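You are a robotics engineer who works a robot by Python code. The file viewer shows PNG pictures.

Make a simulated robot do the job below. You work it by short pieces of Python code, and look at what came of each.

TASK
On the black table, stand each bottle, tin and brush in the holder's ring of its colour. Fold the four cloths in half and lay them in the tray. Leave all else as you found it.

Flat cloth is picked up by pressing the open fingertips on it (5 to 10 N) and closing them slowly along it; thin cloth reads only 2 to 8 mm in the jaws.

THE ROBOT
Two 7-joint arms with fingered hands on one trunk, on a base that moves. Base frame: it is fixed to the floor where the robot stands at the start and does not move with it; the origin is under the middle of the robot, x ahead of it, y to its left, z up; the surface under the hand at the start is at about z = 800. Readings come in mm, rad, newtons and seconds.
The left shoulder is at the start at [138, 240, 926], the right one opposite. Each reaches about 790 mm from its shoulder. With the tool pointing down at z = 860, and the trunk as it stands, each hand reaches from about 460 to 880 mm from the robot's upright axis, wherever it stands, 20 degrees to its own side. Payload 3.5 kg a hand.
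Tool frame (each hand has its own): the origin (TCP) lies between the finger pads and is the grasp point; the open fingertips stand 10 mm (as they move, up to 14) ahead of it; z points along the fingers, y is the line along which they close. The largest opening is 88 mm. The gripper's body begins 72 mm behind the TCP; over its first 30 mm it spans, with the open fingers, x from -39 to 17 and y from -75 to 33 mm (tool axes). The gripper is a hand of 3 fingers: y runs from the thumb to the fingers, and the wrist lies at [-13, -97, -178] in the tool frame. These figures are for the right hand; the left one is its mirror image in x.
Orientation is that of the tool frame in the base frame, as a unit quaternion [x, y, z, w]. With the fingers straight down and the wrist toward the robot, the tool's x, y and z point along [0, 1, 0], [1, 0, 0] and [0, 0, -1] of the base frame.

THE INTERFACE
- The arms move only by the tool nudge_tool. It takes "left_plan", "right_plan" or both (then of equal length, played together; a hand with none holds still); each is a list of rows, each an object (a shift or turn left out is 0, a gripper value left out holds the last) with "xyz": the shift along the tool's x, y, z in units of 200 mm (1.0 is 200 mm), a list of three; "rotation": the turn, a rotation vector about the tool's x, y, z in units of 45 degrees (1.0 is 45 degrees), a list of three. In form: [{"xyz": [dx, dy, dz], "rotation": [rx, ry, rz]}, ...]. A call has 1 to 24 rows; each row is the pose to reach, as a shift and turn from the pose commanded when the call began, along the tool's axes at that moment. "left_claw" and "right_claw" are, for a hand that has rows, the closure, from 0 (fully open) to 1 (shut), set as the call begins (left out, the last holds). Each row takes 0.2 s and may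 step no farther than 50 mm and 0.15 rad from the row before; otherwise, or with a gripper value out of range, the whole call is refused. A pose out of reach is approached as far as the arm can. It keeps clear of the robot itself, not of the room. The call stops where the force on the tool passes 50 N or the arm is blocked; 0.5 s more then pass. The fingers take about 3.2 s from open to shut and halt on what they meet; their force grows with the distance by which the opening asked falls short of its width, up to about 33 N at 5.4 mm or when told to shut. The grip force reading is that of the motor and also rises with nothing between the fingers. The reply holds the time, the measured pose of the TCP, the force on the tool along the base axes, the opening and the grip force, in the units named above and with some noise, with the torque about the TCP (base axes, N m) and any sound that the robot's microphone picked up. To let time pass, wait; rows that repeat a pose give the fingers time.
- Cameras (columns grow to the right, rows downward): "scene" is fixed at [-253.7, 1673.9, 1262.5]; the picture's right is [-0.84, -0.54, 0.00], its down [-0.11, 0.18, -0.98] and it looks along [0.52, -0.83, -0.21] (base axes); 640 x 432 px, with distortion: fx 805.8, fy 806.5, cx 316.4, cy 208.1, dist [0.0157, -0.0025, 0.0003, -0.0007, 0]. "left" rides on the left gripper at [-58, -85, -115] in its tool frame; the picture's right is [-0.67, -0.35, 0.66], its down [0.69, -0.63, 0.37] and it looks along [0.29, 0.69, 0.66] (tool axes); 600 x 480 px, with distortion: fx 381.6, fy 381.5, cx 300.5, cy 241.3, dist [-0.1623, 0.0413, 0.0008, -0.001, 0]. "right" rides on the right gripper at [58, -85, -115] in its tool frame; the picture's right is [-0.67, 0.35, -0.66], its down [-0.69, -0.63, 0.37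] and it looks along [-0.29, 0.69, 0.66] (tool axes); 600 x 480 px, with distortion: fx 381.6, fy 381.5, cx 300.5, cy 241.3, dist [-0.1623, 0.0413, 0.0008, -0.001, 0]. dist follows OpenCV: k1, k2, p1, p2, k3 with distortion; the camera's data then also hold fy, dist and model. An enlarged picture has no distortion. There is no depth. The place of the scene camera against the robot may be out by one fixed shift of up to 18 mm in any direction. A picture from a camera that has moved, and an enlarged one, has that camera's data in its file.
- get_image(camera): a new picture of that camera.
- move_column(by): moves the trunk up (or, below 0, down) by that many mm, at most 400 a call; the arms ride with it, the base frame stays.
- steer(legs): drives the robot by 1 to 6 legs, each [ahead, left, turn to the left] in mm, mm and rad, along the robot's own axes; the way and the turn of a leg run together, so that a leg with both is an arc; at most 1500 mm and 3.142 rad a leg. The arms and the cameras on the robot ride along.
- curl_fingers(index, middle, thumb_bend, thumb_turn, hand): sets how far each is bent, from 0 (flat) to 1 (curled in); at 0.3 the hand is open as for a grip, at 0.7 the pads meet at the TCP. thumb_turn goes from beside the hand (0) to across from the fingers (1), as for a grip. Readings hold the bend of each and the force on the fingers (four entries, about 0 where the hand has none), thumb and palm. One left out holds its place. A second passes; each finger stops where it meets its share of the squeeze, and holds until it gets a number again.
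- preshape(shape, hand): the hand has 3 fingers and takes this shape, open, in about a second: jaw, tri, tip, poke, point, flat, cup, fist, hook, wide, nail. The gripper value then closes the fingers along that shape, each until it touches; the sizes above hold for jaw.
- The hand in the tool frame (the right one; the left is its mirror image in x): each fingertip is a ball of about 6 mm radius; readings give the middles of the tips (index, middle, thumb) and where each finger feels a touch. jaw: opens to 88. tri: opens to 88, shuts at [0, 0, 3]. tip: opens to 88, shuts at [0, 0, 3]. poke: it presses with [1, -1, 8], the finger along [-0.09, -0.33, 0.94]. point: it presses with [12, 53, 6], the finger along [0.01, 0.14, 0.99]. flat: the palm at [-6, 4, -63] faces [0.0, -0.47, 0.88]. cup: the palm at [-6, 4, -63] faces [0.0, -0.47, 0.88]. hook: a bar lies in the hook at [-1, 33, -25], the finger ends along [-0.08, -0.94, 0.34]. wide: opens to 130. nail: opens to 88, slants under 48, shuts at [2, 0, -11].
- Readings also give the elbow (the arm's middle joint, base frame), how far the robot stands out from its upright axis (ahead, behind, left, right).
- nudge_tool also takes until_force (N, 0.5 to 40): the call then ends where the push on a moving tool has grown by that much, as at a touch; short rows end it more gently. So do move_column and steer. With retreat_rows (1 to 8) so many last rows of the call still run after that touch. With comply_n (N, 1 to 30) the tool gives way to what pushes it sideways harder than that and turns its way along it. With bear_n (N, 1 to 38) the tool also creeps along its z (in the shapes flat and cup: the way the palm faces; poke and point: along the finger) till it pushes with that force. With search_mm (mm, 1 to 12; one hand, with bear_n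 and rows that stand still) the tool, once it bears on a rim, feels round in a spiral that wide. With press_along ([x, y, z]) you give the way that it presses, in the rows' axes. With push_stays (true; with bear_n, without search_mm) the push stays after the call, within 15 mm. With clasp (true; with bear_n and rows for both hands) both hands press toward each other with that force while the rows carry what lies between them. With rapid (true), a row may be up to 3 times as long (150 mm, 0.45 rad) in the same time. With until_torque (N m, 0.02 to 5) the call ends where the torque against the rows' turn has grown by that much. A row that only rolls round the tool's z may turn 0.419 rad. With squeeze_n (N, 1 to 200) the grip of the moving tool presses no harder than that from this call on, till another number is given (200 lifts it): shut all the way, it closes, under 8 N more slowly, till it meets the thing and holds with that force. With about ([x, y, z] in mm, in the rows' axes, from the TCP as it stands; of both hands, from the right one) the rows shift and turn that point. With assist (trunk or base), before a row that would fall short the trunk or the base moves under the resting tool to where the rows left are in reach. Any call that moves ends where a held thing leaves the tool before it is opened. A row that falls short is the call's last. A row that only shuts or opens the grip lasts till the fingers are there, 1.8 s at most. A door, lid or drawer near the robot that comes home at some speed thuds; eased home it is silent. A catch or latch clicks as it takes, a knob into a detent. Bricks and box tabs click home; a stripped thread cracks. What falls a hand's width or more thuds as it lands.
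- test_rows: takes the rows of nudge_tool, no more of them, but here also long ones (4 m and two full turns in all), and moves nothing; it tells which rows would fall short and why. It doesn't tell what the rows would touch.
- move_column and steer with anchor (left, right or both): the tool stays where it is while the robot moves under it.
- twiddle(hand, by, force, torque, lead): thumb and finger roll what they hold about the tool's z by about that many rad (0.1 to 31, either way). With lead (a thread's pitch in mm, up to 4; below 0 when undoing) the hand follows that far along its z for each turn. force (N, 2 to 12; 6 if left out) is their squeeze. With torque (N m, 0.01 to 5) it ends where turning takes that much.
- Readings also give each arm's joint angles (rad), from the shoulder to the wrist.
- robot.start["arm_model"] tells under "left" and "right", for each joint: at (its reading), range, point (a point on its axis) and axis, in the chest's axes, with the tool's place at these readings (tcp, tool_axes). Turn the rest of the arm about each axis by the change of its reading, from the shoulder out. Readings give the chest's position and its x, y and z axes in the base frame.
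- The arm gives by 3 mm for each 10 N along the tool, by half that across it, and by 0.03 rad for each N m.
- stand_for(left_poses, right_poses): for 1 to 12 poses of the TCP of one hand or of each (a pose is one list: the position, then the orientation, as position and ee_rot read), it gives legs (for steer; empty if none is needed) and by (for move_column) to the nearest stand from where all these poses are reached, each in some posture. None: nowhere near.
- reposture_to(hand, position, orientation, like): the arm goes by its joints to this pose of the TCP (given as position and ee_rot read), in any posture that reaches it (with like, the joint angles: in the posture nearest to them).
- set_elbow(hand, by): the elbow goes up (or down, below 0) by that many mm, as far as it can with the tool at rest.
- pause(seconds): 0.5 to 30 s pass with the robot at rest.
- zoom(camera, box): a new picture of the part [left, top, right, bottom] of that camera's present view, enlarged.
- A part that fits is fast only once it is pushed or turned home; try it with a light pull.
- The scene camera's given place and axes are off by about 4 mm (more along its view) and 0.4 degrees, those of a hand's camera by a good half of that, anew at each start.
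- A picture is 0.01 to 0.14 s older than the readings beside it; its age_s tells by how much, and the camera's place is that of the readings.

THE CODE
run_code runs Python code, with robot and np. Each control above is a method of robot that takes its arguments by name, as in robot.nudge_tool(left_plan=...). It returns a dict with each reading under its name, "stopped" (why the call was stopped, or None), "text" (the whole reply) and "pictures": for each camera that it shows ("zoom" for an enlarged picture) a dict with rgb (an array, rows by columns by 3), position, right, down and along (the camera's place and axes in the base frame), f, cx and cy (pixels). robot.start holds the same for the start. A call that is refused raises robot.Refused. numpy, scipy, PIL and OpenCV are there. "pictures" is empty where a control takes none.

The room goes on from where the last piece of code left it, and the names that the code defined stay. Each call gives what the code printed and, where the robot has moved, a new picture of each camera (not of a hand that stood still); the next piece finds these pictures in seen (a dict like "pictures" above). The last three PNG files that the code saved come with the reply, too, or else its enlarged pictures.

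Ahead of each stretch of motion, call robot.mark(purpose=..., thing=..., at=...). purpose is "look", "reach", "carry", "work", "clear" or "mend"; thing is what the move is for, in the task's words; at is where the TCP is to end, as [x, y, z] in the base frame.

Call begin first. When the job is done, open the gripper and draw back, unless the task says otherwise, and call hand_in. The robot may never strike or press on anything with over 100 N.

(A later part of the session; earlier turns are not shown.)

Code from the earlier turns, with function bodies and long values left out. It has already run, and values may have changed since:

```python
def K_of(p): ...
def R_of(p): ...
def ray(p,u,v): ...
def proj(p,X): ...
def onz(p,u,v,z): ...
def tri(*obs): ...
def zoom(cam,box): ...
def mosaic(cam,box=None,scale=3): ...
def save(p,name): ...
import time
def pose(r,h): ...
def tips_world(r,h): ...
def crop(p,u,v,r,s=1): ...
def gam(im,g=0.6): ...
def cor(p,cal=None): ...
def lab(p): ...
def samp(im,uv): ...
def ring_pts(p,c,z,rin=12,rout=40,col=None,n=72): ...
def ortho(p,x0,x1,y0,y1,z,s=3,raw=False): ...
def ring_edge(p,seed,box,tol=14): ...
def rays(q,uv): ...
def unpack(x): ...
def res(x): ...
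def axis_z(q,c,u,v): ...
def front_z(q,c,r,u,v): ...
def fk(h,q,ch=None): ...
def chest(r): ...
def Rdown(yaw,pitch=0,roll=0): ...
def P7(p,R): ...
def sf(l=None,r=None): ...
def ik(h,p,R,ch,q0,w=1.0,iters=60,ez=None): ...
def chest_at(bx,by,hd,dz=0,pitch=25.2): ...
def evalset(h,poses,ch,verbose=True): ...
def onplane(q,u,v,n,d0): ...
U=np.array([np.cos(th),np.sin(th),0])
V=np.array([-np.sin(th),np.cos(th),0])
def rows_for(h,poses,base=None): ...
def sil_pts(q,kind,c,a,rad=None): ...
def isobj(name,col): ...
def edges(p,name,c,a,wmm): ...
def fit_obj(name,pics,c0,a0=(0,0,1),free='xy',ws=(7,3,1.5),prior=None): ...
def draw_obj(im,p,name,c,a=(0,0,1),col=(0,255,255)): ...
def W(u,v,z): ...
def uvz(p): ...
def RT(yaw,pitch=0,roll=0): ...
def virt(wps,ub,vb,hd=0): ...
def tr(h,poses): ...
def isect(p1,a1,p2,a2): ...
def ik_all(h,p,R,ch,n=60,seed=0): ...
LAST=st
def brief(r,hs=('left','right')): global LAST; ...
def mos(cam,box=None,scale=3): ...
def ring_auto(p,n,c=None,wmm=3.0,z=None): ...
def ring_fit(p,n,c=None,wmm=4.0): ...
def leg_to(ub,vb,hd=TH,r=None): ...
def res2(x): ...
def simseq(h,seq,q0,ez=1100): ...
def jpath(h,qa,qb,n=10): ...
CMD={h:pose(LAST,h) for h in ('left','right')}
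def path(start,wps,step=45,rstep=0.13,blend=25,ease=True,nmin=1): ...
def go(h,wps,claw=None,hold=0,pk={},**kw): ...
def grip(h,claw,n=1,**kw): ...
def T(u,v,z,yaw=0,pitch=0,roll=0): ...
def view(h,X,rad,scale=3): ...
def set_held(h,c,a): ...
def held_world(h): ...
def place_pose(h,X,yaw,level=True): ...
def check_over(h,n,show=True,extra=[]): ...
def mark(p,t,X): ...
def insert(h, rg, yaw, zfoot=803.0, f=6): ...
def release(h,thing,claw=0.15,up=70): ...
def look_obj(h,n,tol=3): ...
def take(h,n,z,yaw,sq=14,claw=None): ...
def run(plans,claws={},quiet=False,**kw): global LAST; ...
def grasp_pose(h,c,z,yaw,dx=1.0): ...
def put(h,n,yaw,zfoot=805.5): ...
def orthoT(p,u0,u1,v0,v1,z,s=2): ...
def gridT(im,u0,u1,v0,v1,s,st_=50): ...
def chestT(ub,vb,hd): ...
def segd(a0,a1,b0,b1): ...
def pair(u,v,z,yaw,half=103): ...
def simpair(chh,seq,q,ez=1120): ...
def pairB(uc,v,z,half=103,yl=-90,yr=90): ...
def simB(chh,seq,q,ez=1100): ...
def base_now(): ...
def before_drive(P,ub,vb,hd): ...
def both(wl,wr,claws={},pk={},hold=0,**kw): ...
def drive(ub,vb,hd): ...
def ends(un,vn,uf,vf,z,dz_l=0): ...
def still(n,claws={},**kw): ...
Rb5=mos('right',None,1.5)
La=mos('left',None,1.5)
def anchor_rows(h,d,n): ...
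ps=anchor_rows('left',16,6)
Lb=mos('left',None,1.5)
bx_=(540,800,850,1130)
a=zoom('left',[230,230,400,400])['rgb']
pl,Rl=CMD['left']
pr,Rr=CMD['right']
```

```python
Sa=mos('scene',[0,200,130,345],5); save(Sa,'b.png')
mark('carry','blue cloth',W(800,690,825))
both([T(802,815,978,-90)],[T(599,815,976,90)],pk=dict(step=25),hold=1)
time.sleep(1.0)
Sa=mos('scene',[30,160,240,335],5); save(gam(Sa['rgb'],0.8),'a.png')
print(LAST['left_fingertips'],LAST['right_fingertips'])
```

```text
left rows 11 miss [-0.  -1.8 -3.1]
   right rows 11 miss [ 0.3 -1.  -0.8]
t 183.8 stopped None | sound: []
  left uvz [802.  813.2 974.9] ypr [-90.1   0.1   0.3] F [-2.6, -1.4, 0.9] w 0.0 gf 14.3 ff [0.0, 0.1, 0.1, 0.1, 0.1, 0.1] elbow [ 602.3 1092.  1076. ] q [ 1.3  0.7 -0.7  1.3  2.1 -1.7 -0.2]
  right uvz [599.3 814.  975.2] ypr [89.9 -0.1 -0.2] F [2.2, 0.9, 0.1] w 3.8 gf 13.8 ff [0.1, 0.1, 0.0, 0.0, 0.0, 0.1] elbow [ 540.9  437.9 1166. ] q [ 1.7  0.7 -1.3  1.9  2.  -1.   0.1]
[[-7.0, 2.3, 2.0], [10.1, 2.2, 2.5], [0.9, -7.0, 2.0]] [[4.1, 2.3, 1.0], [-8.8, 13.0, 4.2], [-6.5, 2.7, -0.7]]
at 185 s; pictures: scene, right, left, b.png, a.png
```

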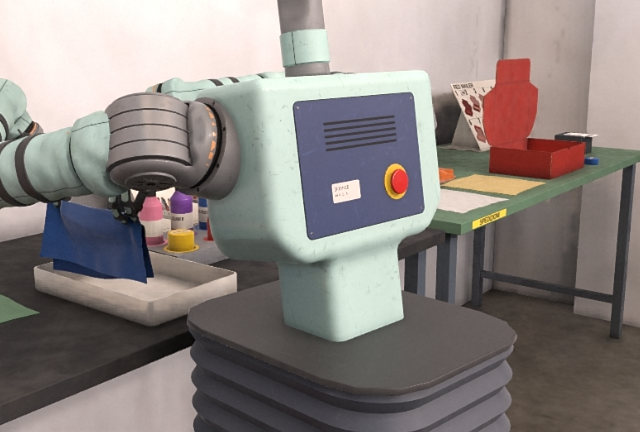

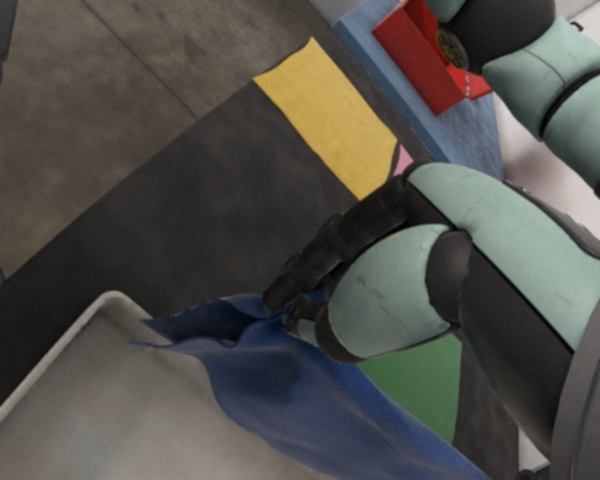

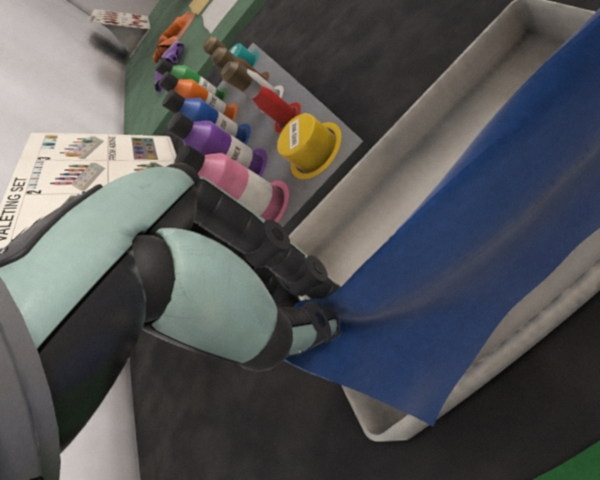

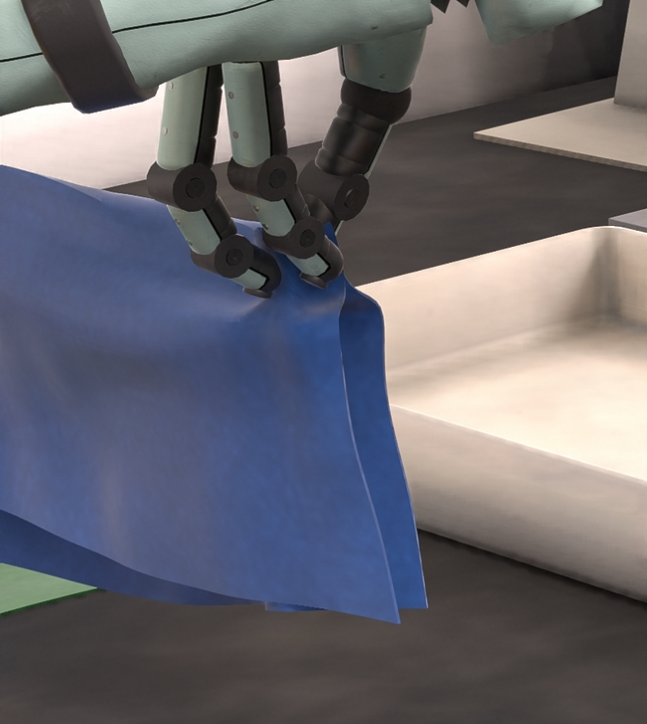

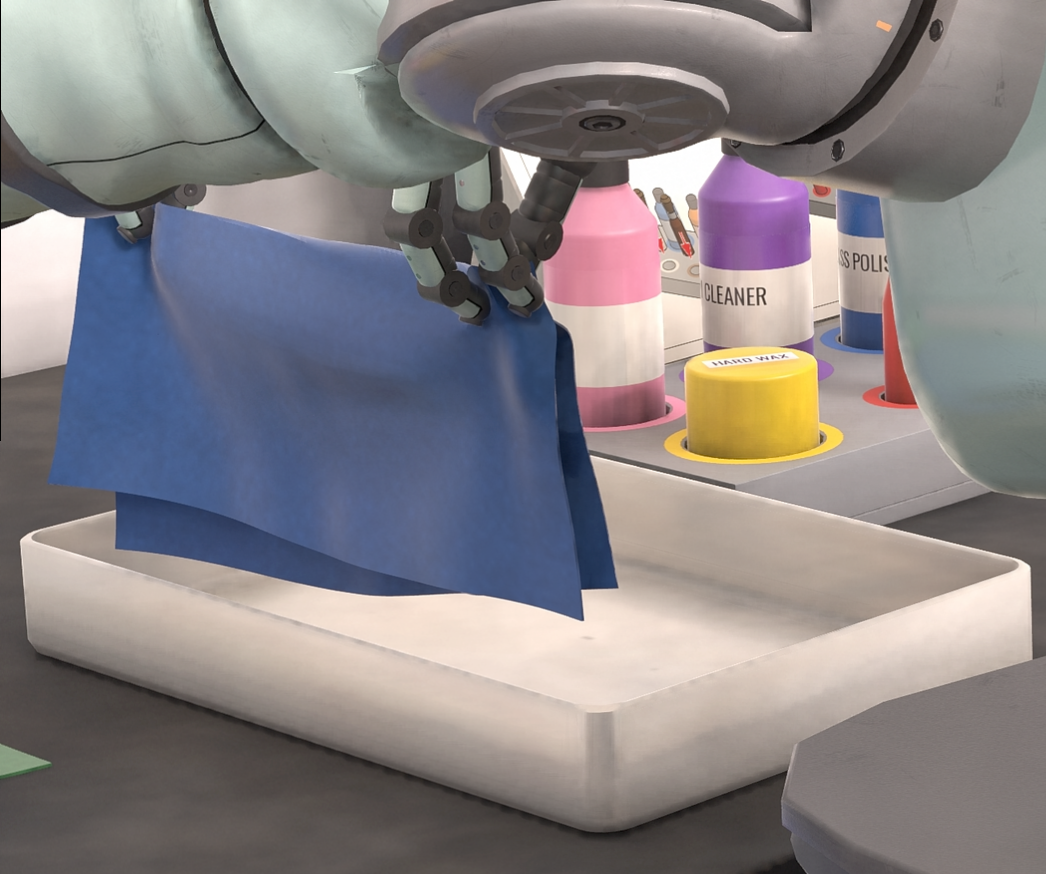

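```python
Lc=robot.get_image(camera='left')['pictures']['left'];Lc['cam']='left'; Rc=robot.get_image(camera='right')['pictures']['right'];Rc['cam']='right'
Sq_=cor(Sa)
for nm,s_,c,uv in [('far-left',(50,484),Lc,(434,426)),('near-left',(583,620),Rc,(141,319)),('near-right',(619,587),Rc,(128,342))]:
    X,e=tri((Sq_,*s_),(cor(c),*uv)); print(nm,uvz(X),e)
for v in (780,790,800,810,820,830): print('far-right',uvz(onplane(Sq_,116,548,V,v)))
print('apex',uvz(onplane(Sq_,158,204,V,813)),uvz(onplane(Sq_,420,262,V,813)), 'mid edges',uvz(onplane(Sq_,330,552,V,822)),uvz(onplane(Sq_,330,590,V,805)))
print(uvz(onplane(cor(Lc),284,360,V,813)))
```

```text
far-left [820.  853.2 879.9] [0.8, 0.8]
near-left [573.5 817.8 868.4] [0.9, 0.9]
near-right [574.9 800.5 875.1] [0.6, 0.6]
far-right [892.2 780.  825.6]
far-right [876.9 790.  830.7]
far-right [861.7 800.  835.9]
far-right [846.4 810.  841.1]
far-right [831.1 820.  846.2]
far-right [815.8 830.  851.4]
apex [800.1 813.  978.4] [653.  813.  977.2] mid edges [699.9 822.  869.2] [724.6 805.  846.6]
[835.6 813.  962.1]
at 185 s; pictures: none, as the robot has not moved
```

```python
near=[(812,945),(806,915),(790,903),(770,893),(745,872),(718,847),(690,823)]
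far=[(795,958),(782,938),(766,921),(750,903),(733,877),(715,848),(698,823)]
def lay_rows(near,far,un,uf,sub=2):
    n0=uvz(CMD['right'][0]); f0=uvz(CMD['left'][0]); N=np.array([n0[1:]]+list(near),float); F=np.array([f0[1:]]+list(far),float)
    t=np.arange(1,sub*len(near)+1)/sub; k=np.arange(len(N)); a=[];b=[]
    for x in t:
        n=np.array([np.interp(x,k,N[:,i]) for i in (0,1)]); f=np.array([np.interp(x,k,F[:,i]) for i in (0,1)])
        du=np.sqrt((uf-un)**2-((n-f)**2).sum()); c=(uf+un)/2
        a.append(T(c+du/2,f[0],f[1],-90)); b.append(T(c-du/2,n[0],n[1],90))
    return a,b
a,b=lay_rows(near,far,600,802)
t_=robot.test_rows(left_plan=rows_for('left',a),right_plan=rows_for('right',b))['text'].split('\n')[0]; print(t_); assert 'every row' in t_
run({'left':a,'right':b})
Sa=mos('scene',[30,200,240,335],5); save(gam(Sa['rgb'],1.0),'a.png')
```

```text
every row is in reach
   left rows 14 miss [ 0.4 -1.7 -2.9]
   right rows 14 miss [ 0.2 -2.3 -0.7]
t 187.7 stopped None | sound: []
  left uvz [802.3 696.3 820.1] ypr [-90.1   0.1   0.5] F [-1.5, -0.8, 1.7] w 0.0 gf 13.8 ff [0.0, 0.0, 0.0, 0.0, 0.1, 0.0] elbow [ 589.4  978.2 1015. ] q [ 1.2  0.3 -0.8  0.9  1.8 -1.4 -0.5]
  right uvz [600.3 687.7 822.3] ypr [89.8 -0.2 -0.1] F [4.3, 1.1, 2.4] w 3.8 gf 14.2 ff [0.0, 0.1, 0.1, 0.1, 0.0, 0.1] elbow [ 476.4  347.1 1075. ] q [ 1.2  0.9 -1.4  1.9  1.8 -0.9 -0.3]
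at 188 s; pictures: scene, right, left, a.png
```

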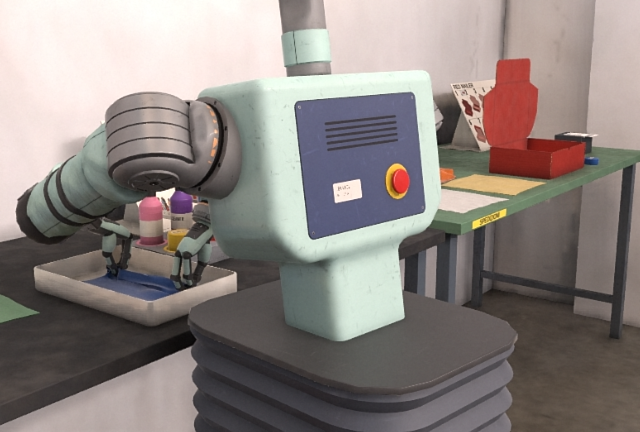

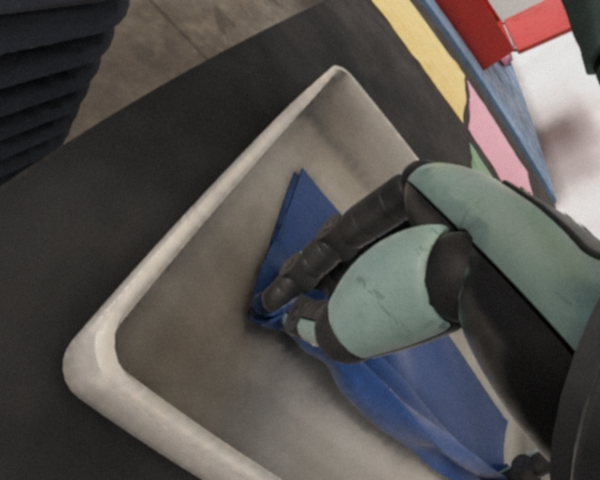

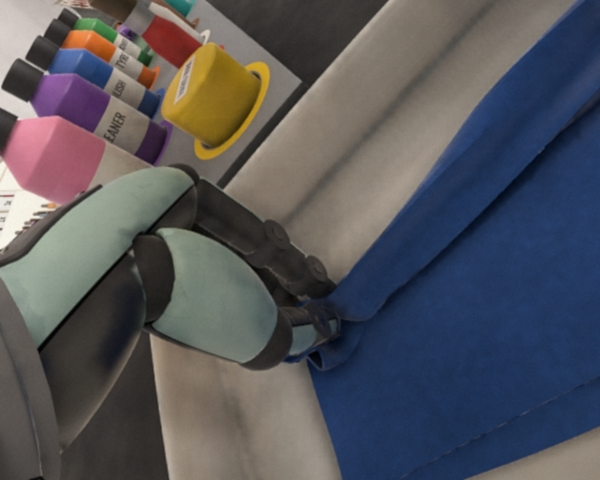

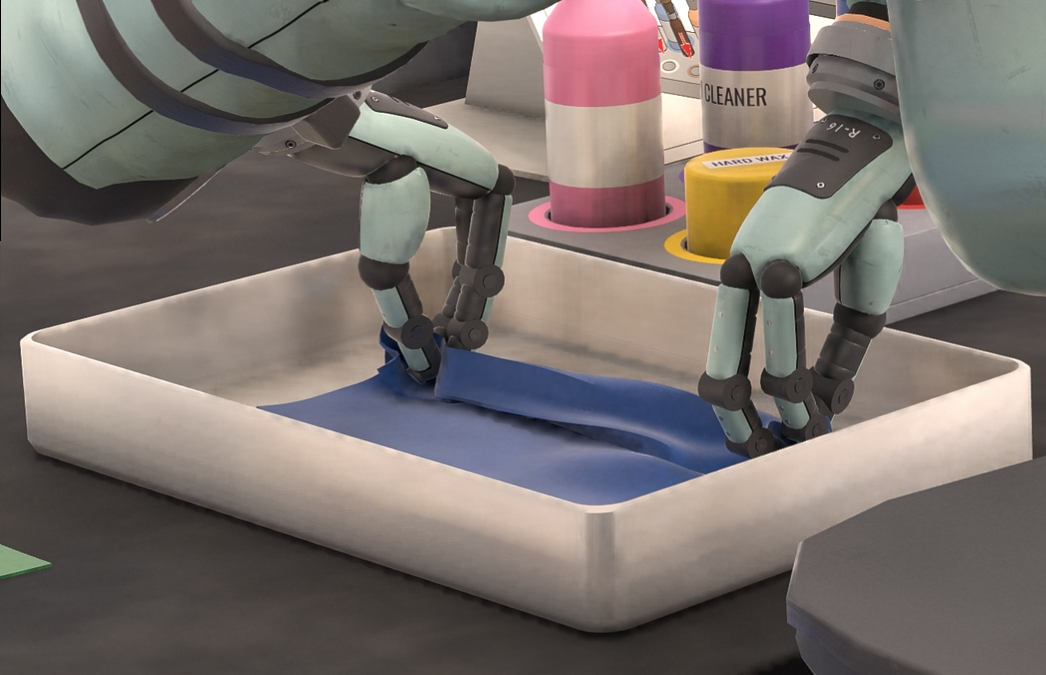

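```python
La=mos('left',None,1.5);Ra=mos('right',None,1.5)
bx_=(540,880,620,840)
save(np.hstack([gridT(orthoT(dict(p,rgb=gam(p['rgb'],0.65)),*bx_,807,2.4),*bx_,2.4) for p in (La,Ra)]),'c.png')
save(gam(zoom('scene',[85,250,165,304])['rgb'],0.8),'a.png')
save(np.hstack([gam(zoom('left',[260,250,460,440])['rgb'],0.6),gam(zoom('right',[230,270,430,460])['rgb'],0.6)]),'b.png')
```

```text
at 188 s; pictures: c.png, a.png, b.png
```

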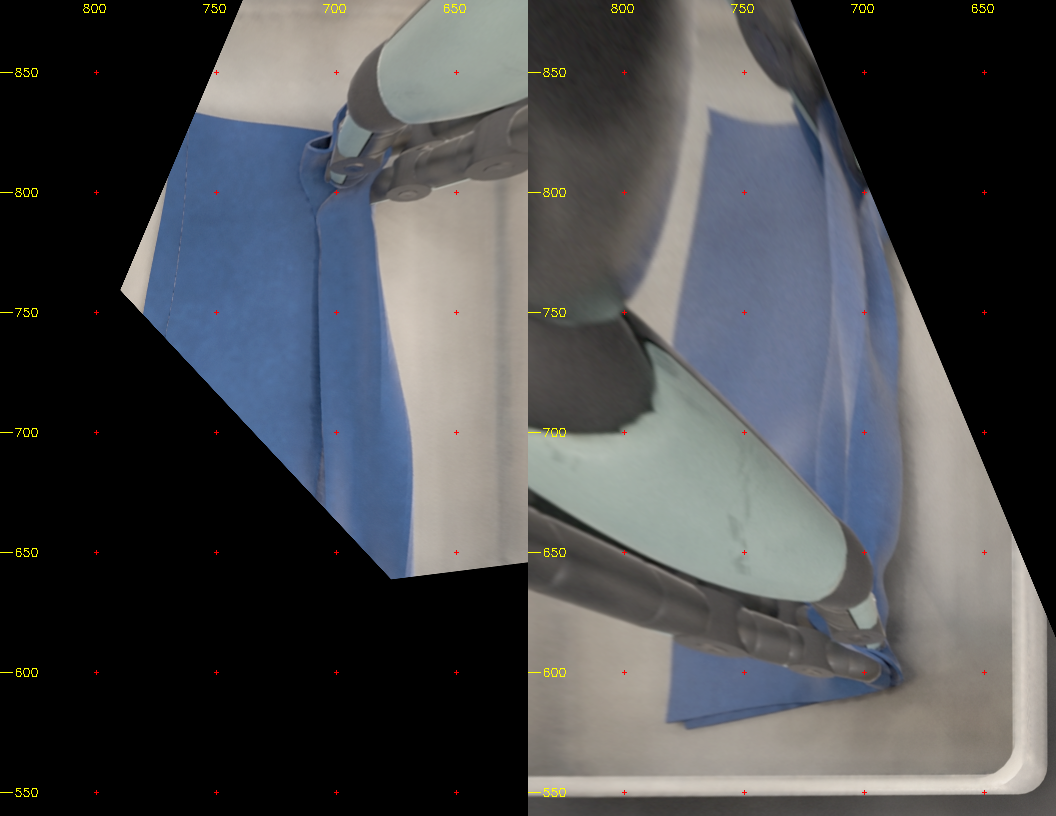

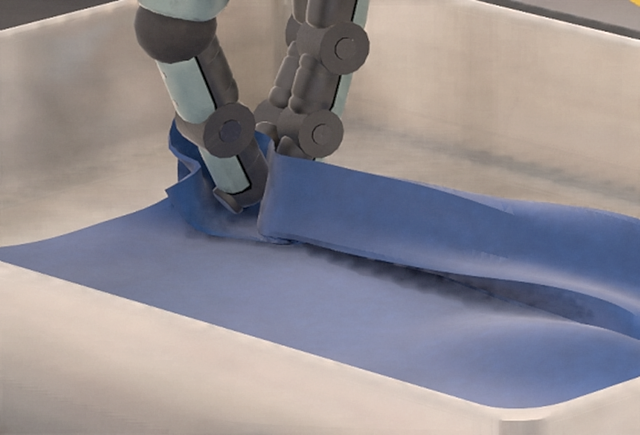

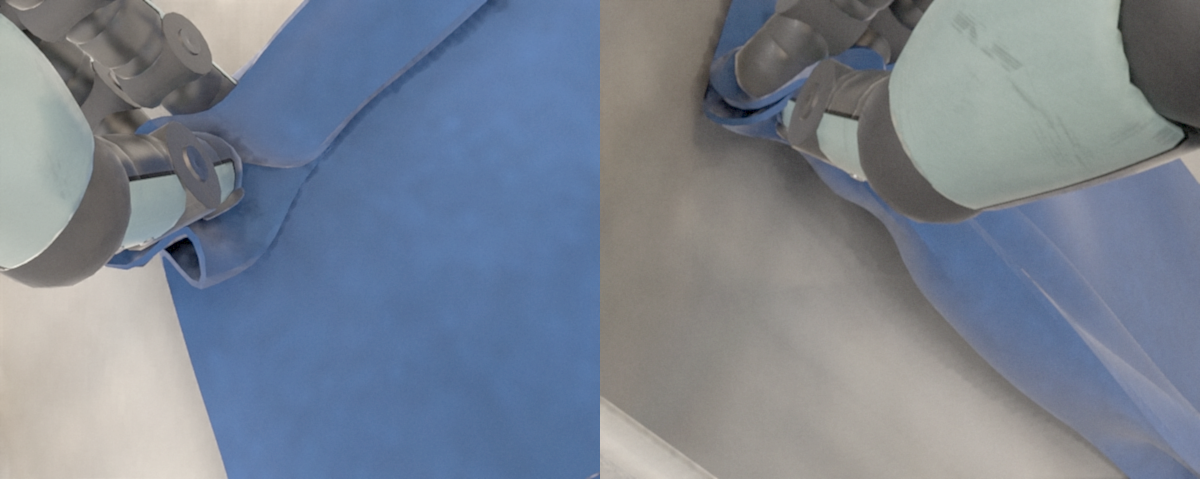

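```python
a,b=lay_rows([(686,840),(682,848),(676,838),(673,825)],[(688,842),(676,855),(667,842),(663,827)],600,802,sub=1)
t_=robot.test_rows(left_plan=rows_for('left',a),right_plan=rows_for('right',b))['text'].split('\n')[0]; print(t_); assert 'every row' in t_
run({'left':a,'right':b})
La=mos('left',None,1.5);Ra=mos('right',None,1.5)
save(np.hstack([gridT(orthoT(dict(p,rgb=gam(p['rgb'],0.65)),*bx_,807,2.4),*bx_,2.4) for p in (La,Ra)]),'c.png')
save(gam(zoom('scene',[95,250,215,330])['rgb'],0.8),'a.png')
```

```text
every row is in reach
   left rows 4 miss [ 0.6 -1.  -3.1]
   right rows 4 miss [ 0.2 -0.9 -0.2]
t 189.0 stopped None | sound: []
  left uvz [802.4 662.  823.9] ypr [-90.1  -0.1   0.3] F [-2.3, -0.3, 5.1] w 0.0 gf 14.4 ff [0.0, 1.9, 0.0, 0.0, 0.1, 0.0] elbow [ 589.  941. 1028.] q [ 1.3  0.2 -0.7  0.7  1.7 -1.3 -0.6]
  right uvz [600.3 672.1 824.8] ypr [89.8 -0.2 -0.2] F [2.4, 0.5, 1.2] w 3.8 gf 14.1 ff [0.0, 0.0, 0.0, 0.0, 0.0, 0.1] elbow [ 467.4  336.2 1079. ] q [ 1.2  0.9 -1.4  1.9  1.9 -0.9 -0.4]
at 189 s; pictures: scene, right, left, c.png, a.png
```

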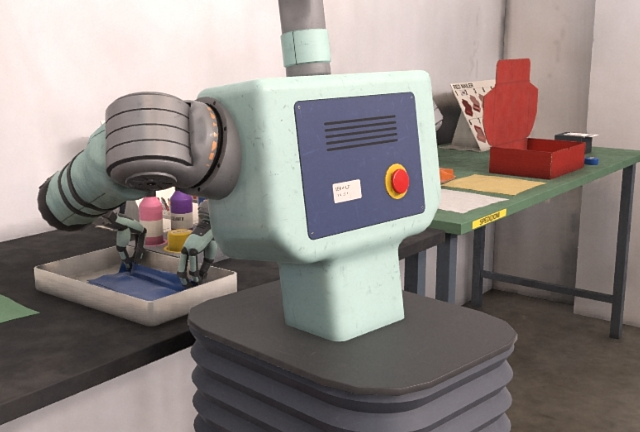

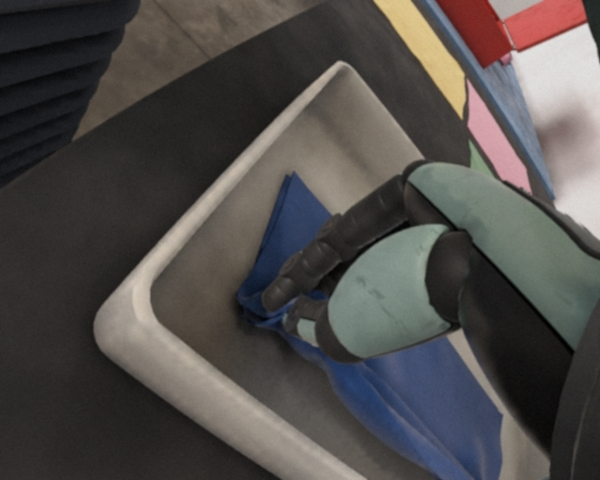

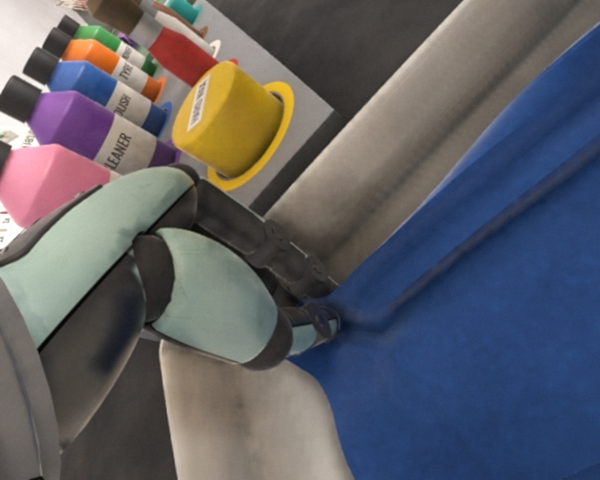

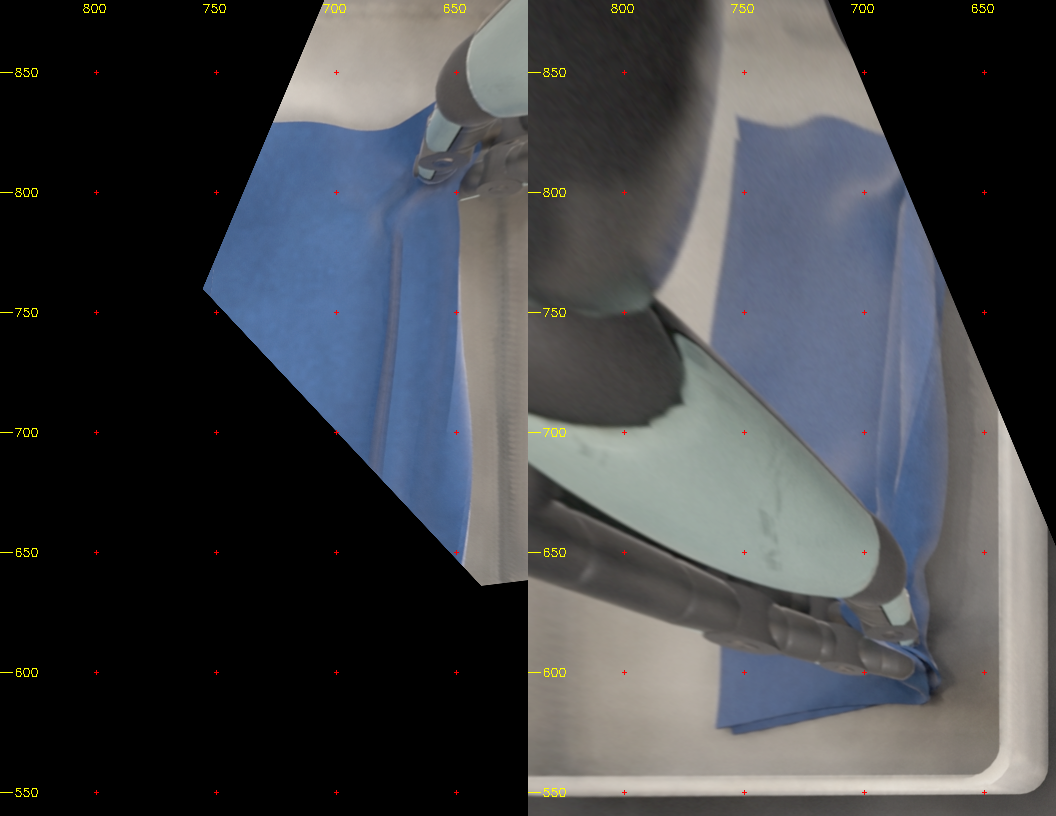

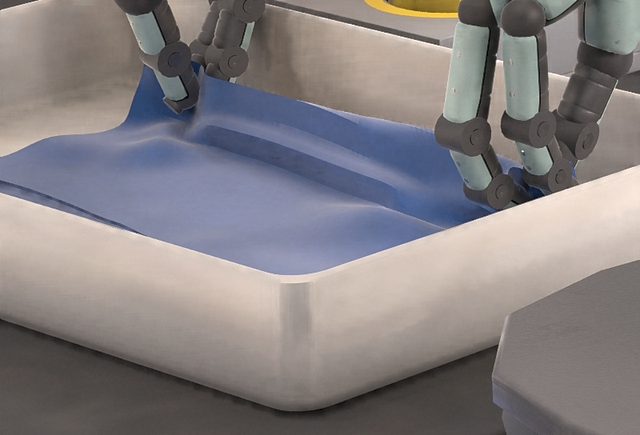

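```python
mark('clear','blue cloth',W(800,700,940))
run({'left':[T(802,665,828,-90),T(802,668,828,-90),T(802,670,829,-90),T(802,670,831,-90),T(802,668,840,-90),T(802,664,858,-90),T(802,662,880,-90)],
     'right':[T(600,672,825,90),T(600,671,825,90),T(600,670,826,90),T(600,668,828,90),T(600,664,838,90),T(600,662,856,90),T(600,662,880,90)]},{'left':0.75,'right':0.65})
La=mos('left',None,1.5);Ra=mos('right',None,1.5)
save(np.hstack([gridT(orthoT(dict(p,rgb=gam(p['rgb'],0.65)),*bx_,807,2.4),*bx_,2.4) for p in (La,Ra)]),'c.png')
save(gam(zoom('scene',[75,240,215,335])['rgb'],0.8),'a.png')
```

```text
left rows 7 miss [ 0.4  0.4 -3.8]
   right rows 7 miss [ 0.5 -0.  -0.5]
t 191.5 stopped None | sound: []
  left uvz [802.4 662.4 876.2] ypr [-90.    0.1   0.5] F [0.5, -1.9, 1.5] w 23.9 gf 0.1 ff [0.0, 0.0, 0.0, 0.0, 0.0, 0.0] elbow [ 598.7  955.  1044. ] q [ 1.3  0.3 -0.7  0.9  1.8 -1.4 -0.4]
  right uvz [600.5 662.  879.5] ypr [89.8 -0.1 -0.1] F [-0.1, 0.5, -1.0] w 30.4 gf 0.1 ff [0.0, 0.0, 0.0, 0.1, 0.0, 0.0] elbow [ 462.6  323.7 1113. ] q [ 1.3  1.  -1.3  2.   2.  -1.  -0.3]
at 191 s; pictures: scene, right, left, c.png, a.png
```

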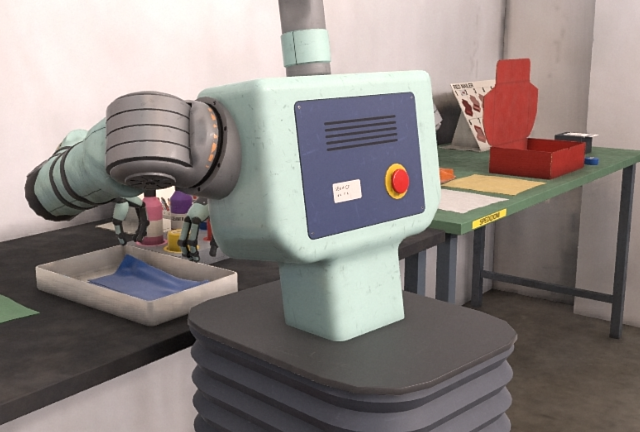

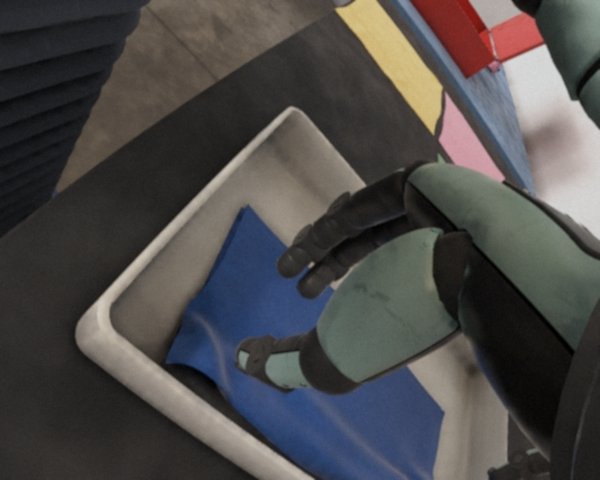

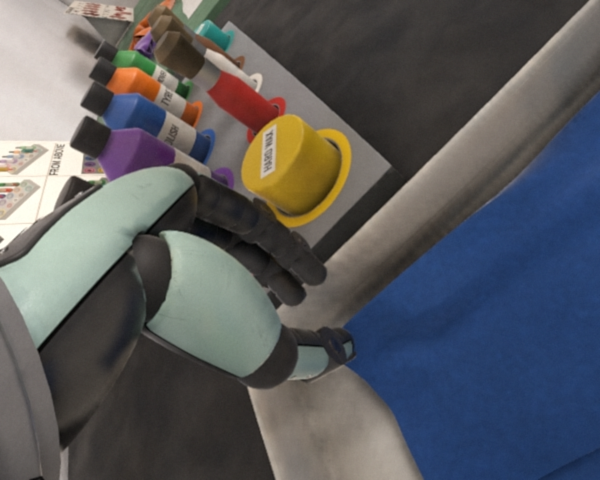

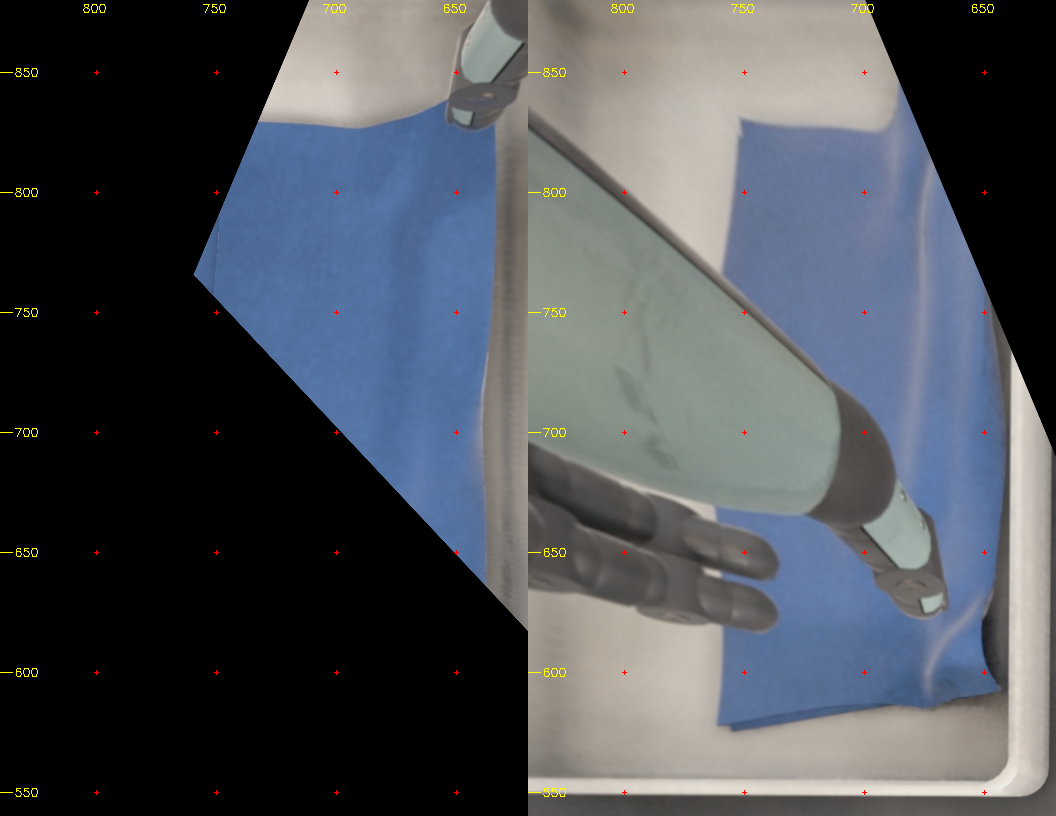

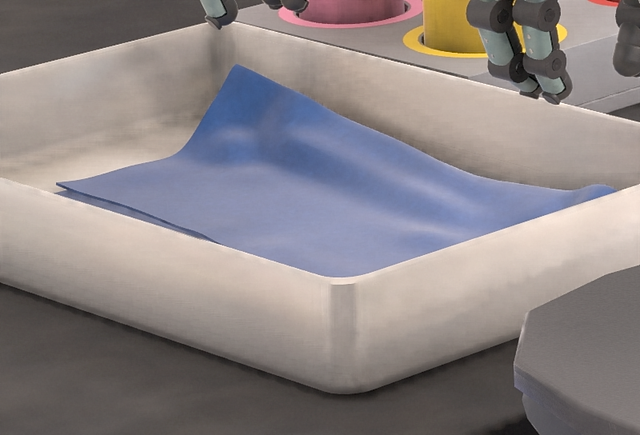

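```python
time.sleep(1)
Sa=zoom('scene',[90,240,170,294]);Sa['cam']='scene'; save(gam(Sa['rgb'],0.8),'a.png')
Lz=zoom('left',[280,270,440,400]);Lz['cam']='left'; save(gam(Lz['rgb'],0.6),'b.png')
Rz=zoom('right',[330,370,490,480]);Rz['cam']='right'; save(gam(Rz['rgb'],0.6),'c.png')
```

```text
at 191 s; pictures: a.png, b.png, c.png
```

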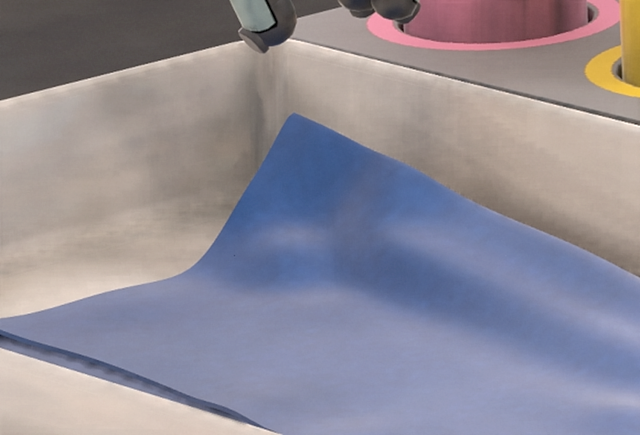

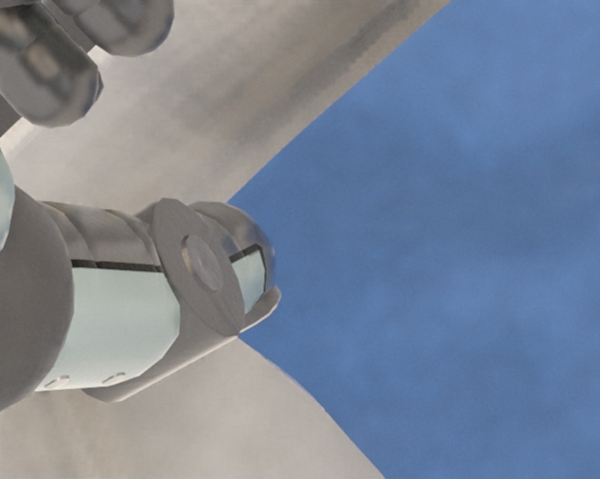

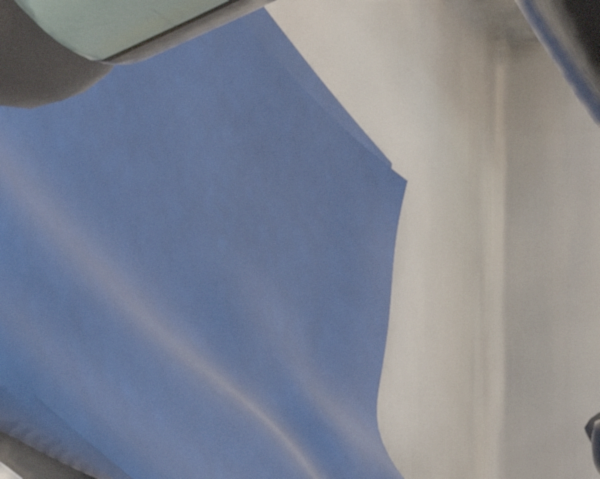

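```python
print([uvz(x) if i==0 else x for i,x in enumerate(tri((cor(Sa),295,115),(cor(Lz),165,265)))])
for u in (815,825,835): print(uvz(onplane(cor(Sa),295,115,U,u)),uvz(onplane(cor(Sa),190,272,U,u)),uvz(onplane(cor(Sa),0,318,U,u)))
for z in (815,825,835): print(uvz(onz(cor(Sa),480,205,z)),uvz(onz(cor(Lz),440,10,z)),uvz(onz(cor(Lz),230,203,z)))
```

```text
[array([826.9, 654.8, 839.3]), [0.5, 0.5]]
[815.  663.5 843.4] [815.  697.7 811.3] [815.  753.3 813.3]
[825.  655.7 839.9] [825.  690.1 807.6] [825.  746.1 809.6]
[835.  647.8 836.5] [835.  682.5 803.9] [835.  738.9 805.9]
[793.8 624.5 815. ] [778.4 639.1 815. ] [824.7 639.8 815. ]
[767.1 646.8 825. ] [776.5 645.4 825. ] [820.1 646.  825. ]
[740.3 669.1 835. ] [774.5 651.6 835. ] [815.5 652.2 835. ]
at 191 s; pictures: none, as the robot has not moved
```

```python
mark('work','blue cloth',W(814,680,821))
run({'left':[T(808,680,866,-90),T(814,688,852,-90),T(814,685,842,-90),T(814,682,833,-90),T(814,680,826,-90),T(814,679,823,-90),T(814,679,823,-90)]},until_force=8)
print([uvz(x) for x in tips_world(LAST,'left')])
save(gam(zoom('scene',[75,240,215,335])['rgb'],0.8),'b.png')
mark('clear','blue cloth',W(800,720,900))
go('left',[T(814,682,865,-90),T(790,720,905,-90)],pk=dict(step=30))
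time.sleep(1)
save(gam(zoom('scene',[75,240,215,335])['rgb'],0.8),'a.png')
La=mos('left',None,1.5);Ra=mos('right',None,1.5)
save(np.hstack([gridT(orthoT(dict(p,rgb=gam(p['rgb'],0.65)),*bx_,807,2.4),*bx_,2.4) for p in (La,Ra)]),'c.png')
```

```text
left rows 7 miss [ 1.6  0.  -3.7]
t 194.7 stopped None | sound: []
  left uvz [815.6 679.  819.3] ypr [-90.1   0.1   0.5] F [0.4, -1.1, 1.2] w 23.9 gf 0.0 ff [0.0, 0.0, 0.1, 0.1, 0.0, 0.1] elbow [ 589.9  942.1 1030. ] q [ 1.3  0.2 -0.7  0.7  1.8 -1.3 -0.6]
[array([810.3, 661.9, 816.6]), array([824.3, 662. , 816.3]), array([815.7, 697.4, 817.7])]
   left rows 5 miss [-0.   0.1 -3.5]
t 196.5 stopped None | sound: []
  left uvz [790.  720.1 901.5] ypr [-89.9   0.2   0.2] F [0.1, -2.2, 1.3] w 23.9 gf 0.1 ff [0.0, 0.0, 0.1, 0.0, 0.0, 0.1] elbow [ 600.4 1019.5 1034. ] q [ 1.2  0.4 -0.7  1.2  1.8 -1.5 -0.2]
at 197 s; pictures: scene, left, b.png, a.png, c.png
```

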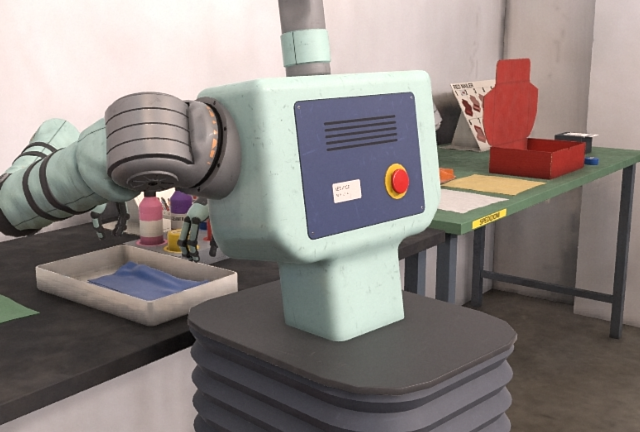

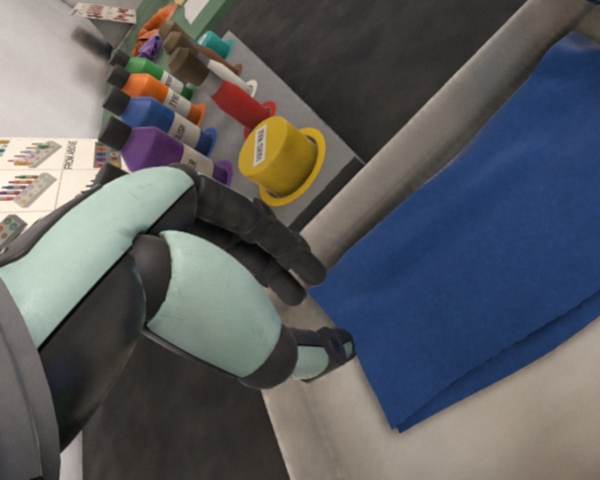

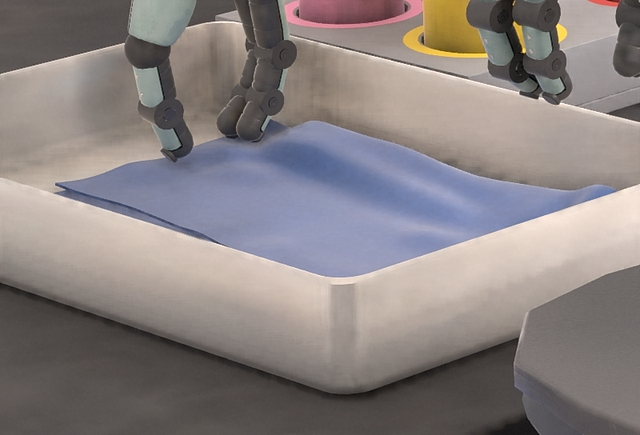

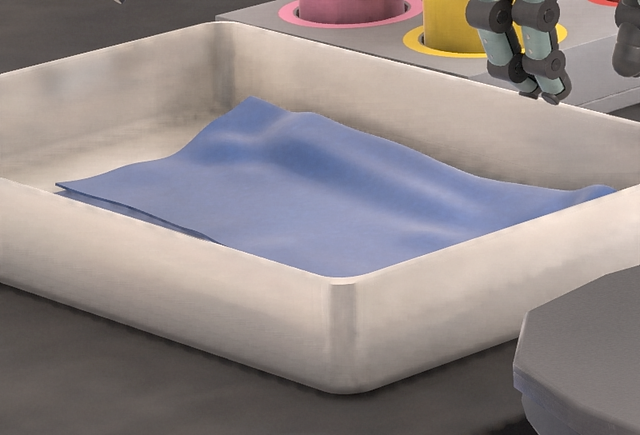

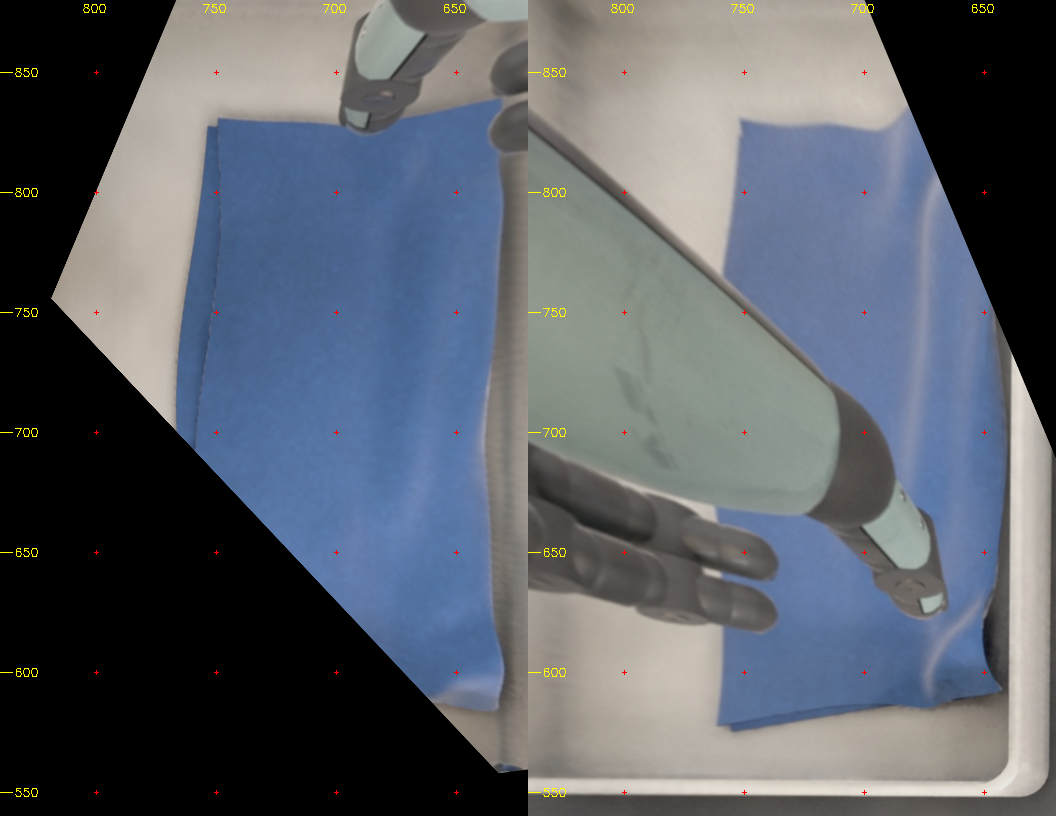

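```python
GS=(224,1025,0)
tl=before_drive(T(770,1215,950,-85),*GS); trr=before_drive(T(780,1022,915,88),*GS); print(uvz(tl[0]),uvz(trr[0]))
mark('reach','green cloth',W(792,1023,812))
both([tl],[T(620,680,925,88),trr],claws={'left':0.37,'right':0.35},pk=dict(blend=[35]))
drive(*GS)
La=mos('left',None,1.5);Ra=mos('right',None,1.5)
bx_=(700,1050,850,1200)
save(np.hstack([gridT(orthoT(p,*bx_,802,1.8),*bx_,1.8) for p in (La,Ra)]),'c.png')
print(tr('right',[T(792,1023,812,88),T(600,1023,812,88)]))
```

```text
[777.5 905.4 950. ] [762.2 712.7 915. ]
   left rows 6 miss [-0.5  0.4 -3. ]
   right rows 6 miss [ 0.8 -0.1 -0.5]
t 198.8 stopped None | sound: []
  left uvz [777.  905.7 947. ] ypr [-92.2  -0.    0.2] F [0.2, -1.7, 0.7] w 53.0 gf 0.0 ff [0.1, 0.0, 0.0, 0.0, 0.0, 0.0] elbow [ 563.1 1163.5 1050. ] q [ 1.1  0.9 -0.5  1.5  2.2 -1.7 -0.3]
  right uvz [763.  712.7 914.5] ypr [80.7 -0.  -0.1] F [0.2, -0.5, -0.7] w 59.5 gf 0.0 ff [0.0, 0.0, 0.1, 0.0, 0.1, 0.1] elbow [ 536.7  429.4 1119. ] q [ 1.5  0.6 -1.3  1.3  2.2 -1.2 -0.4]
t 201.0 stopped None | sound: []
  left uvz [ 769.9 1217.4  946.8] ypr [-84.6  -0.1   0.3] F [-0.8, -1.8, 1.2] w 53.0 gf 0.1 ff [0.1, 0.0, 0.0, 0.0, 0.0, 0.0] elbow [ 523.7 1443.  1050. ] q [ 1.1  0.9 -0.5  1.5  2.2 -1.7 -0.3]
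  right uvz [ 780.8 1024.1  914.3] ypr [88.3  0.1 -0.1] F [1.0, -0.7, -1.2] w 59.5 gf 0.1 ff [0.0, 0.1, 0.0, 0.1, 0.0, 0.0] elbow [ 594.3  712.4 1119. ] q [ 1.5  0.6 -1.3  1.3  2.2 -1.2 -0.4]
base [ 225.2 1020.4    0. ] 0.09960516674409625
every row is in reach
at 201 s; pictures: scene, right, left, c.png
```

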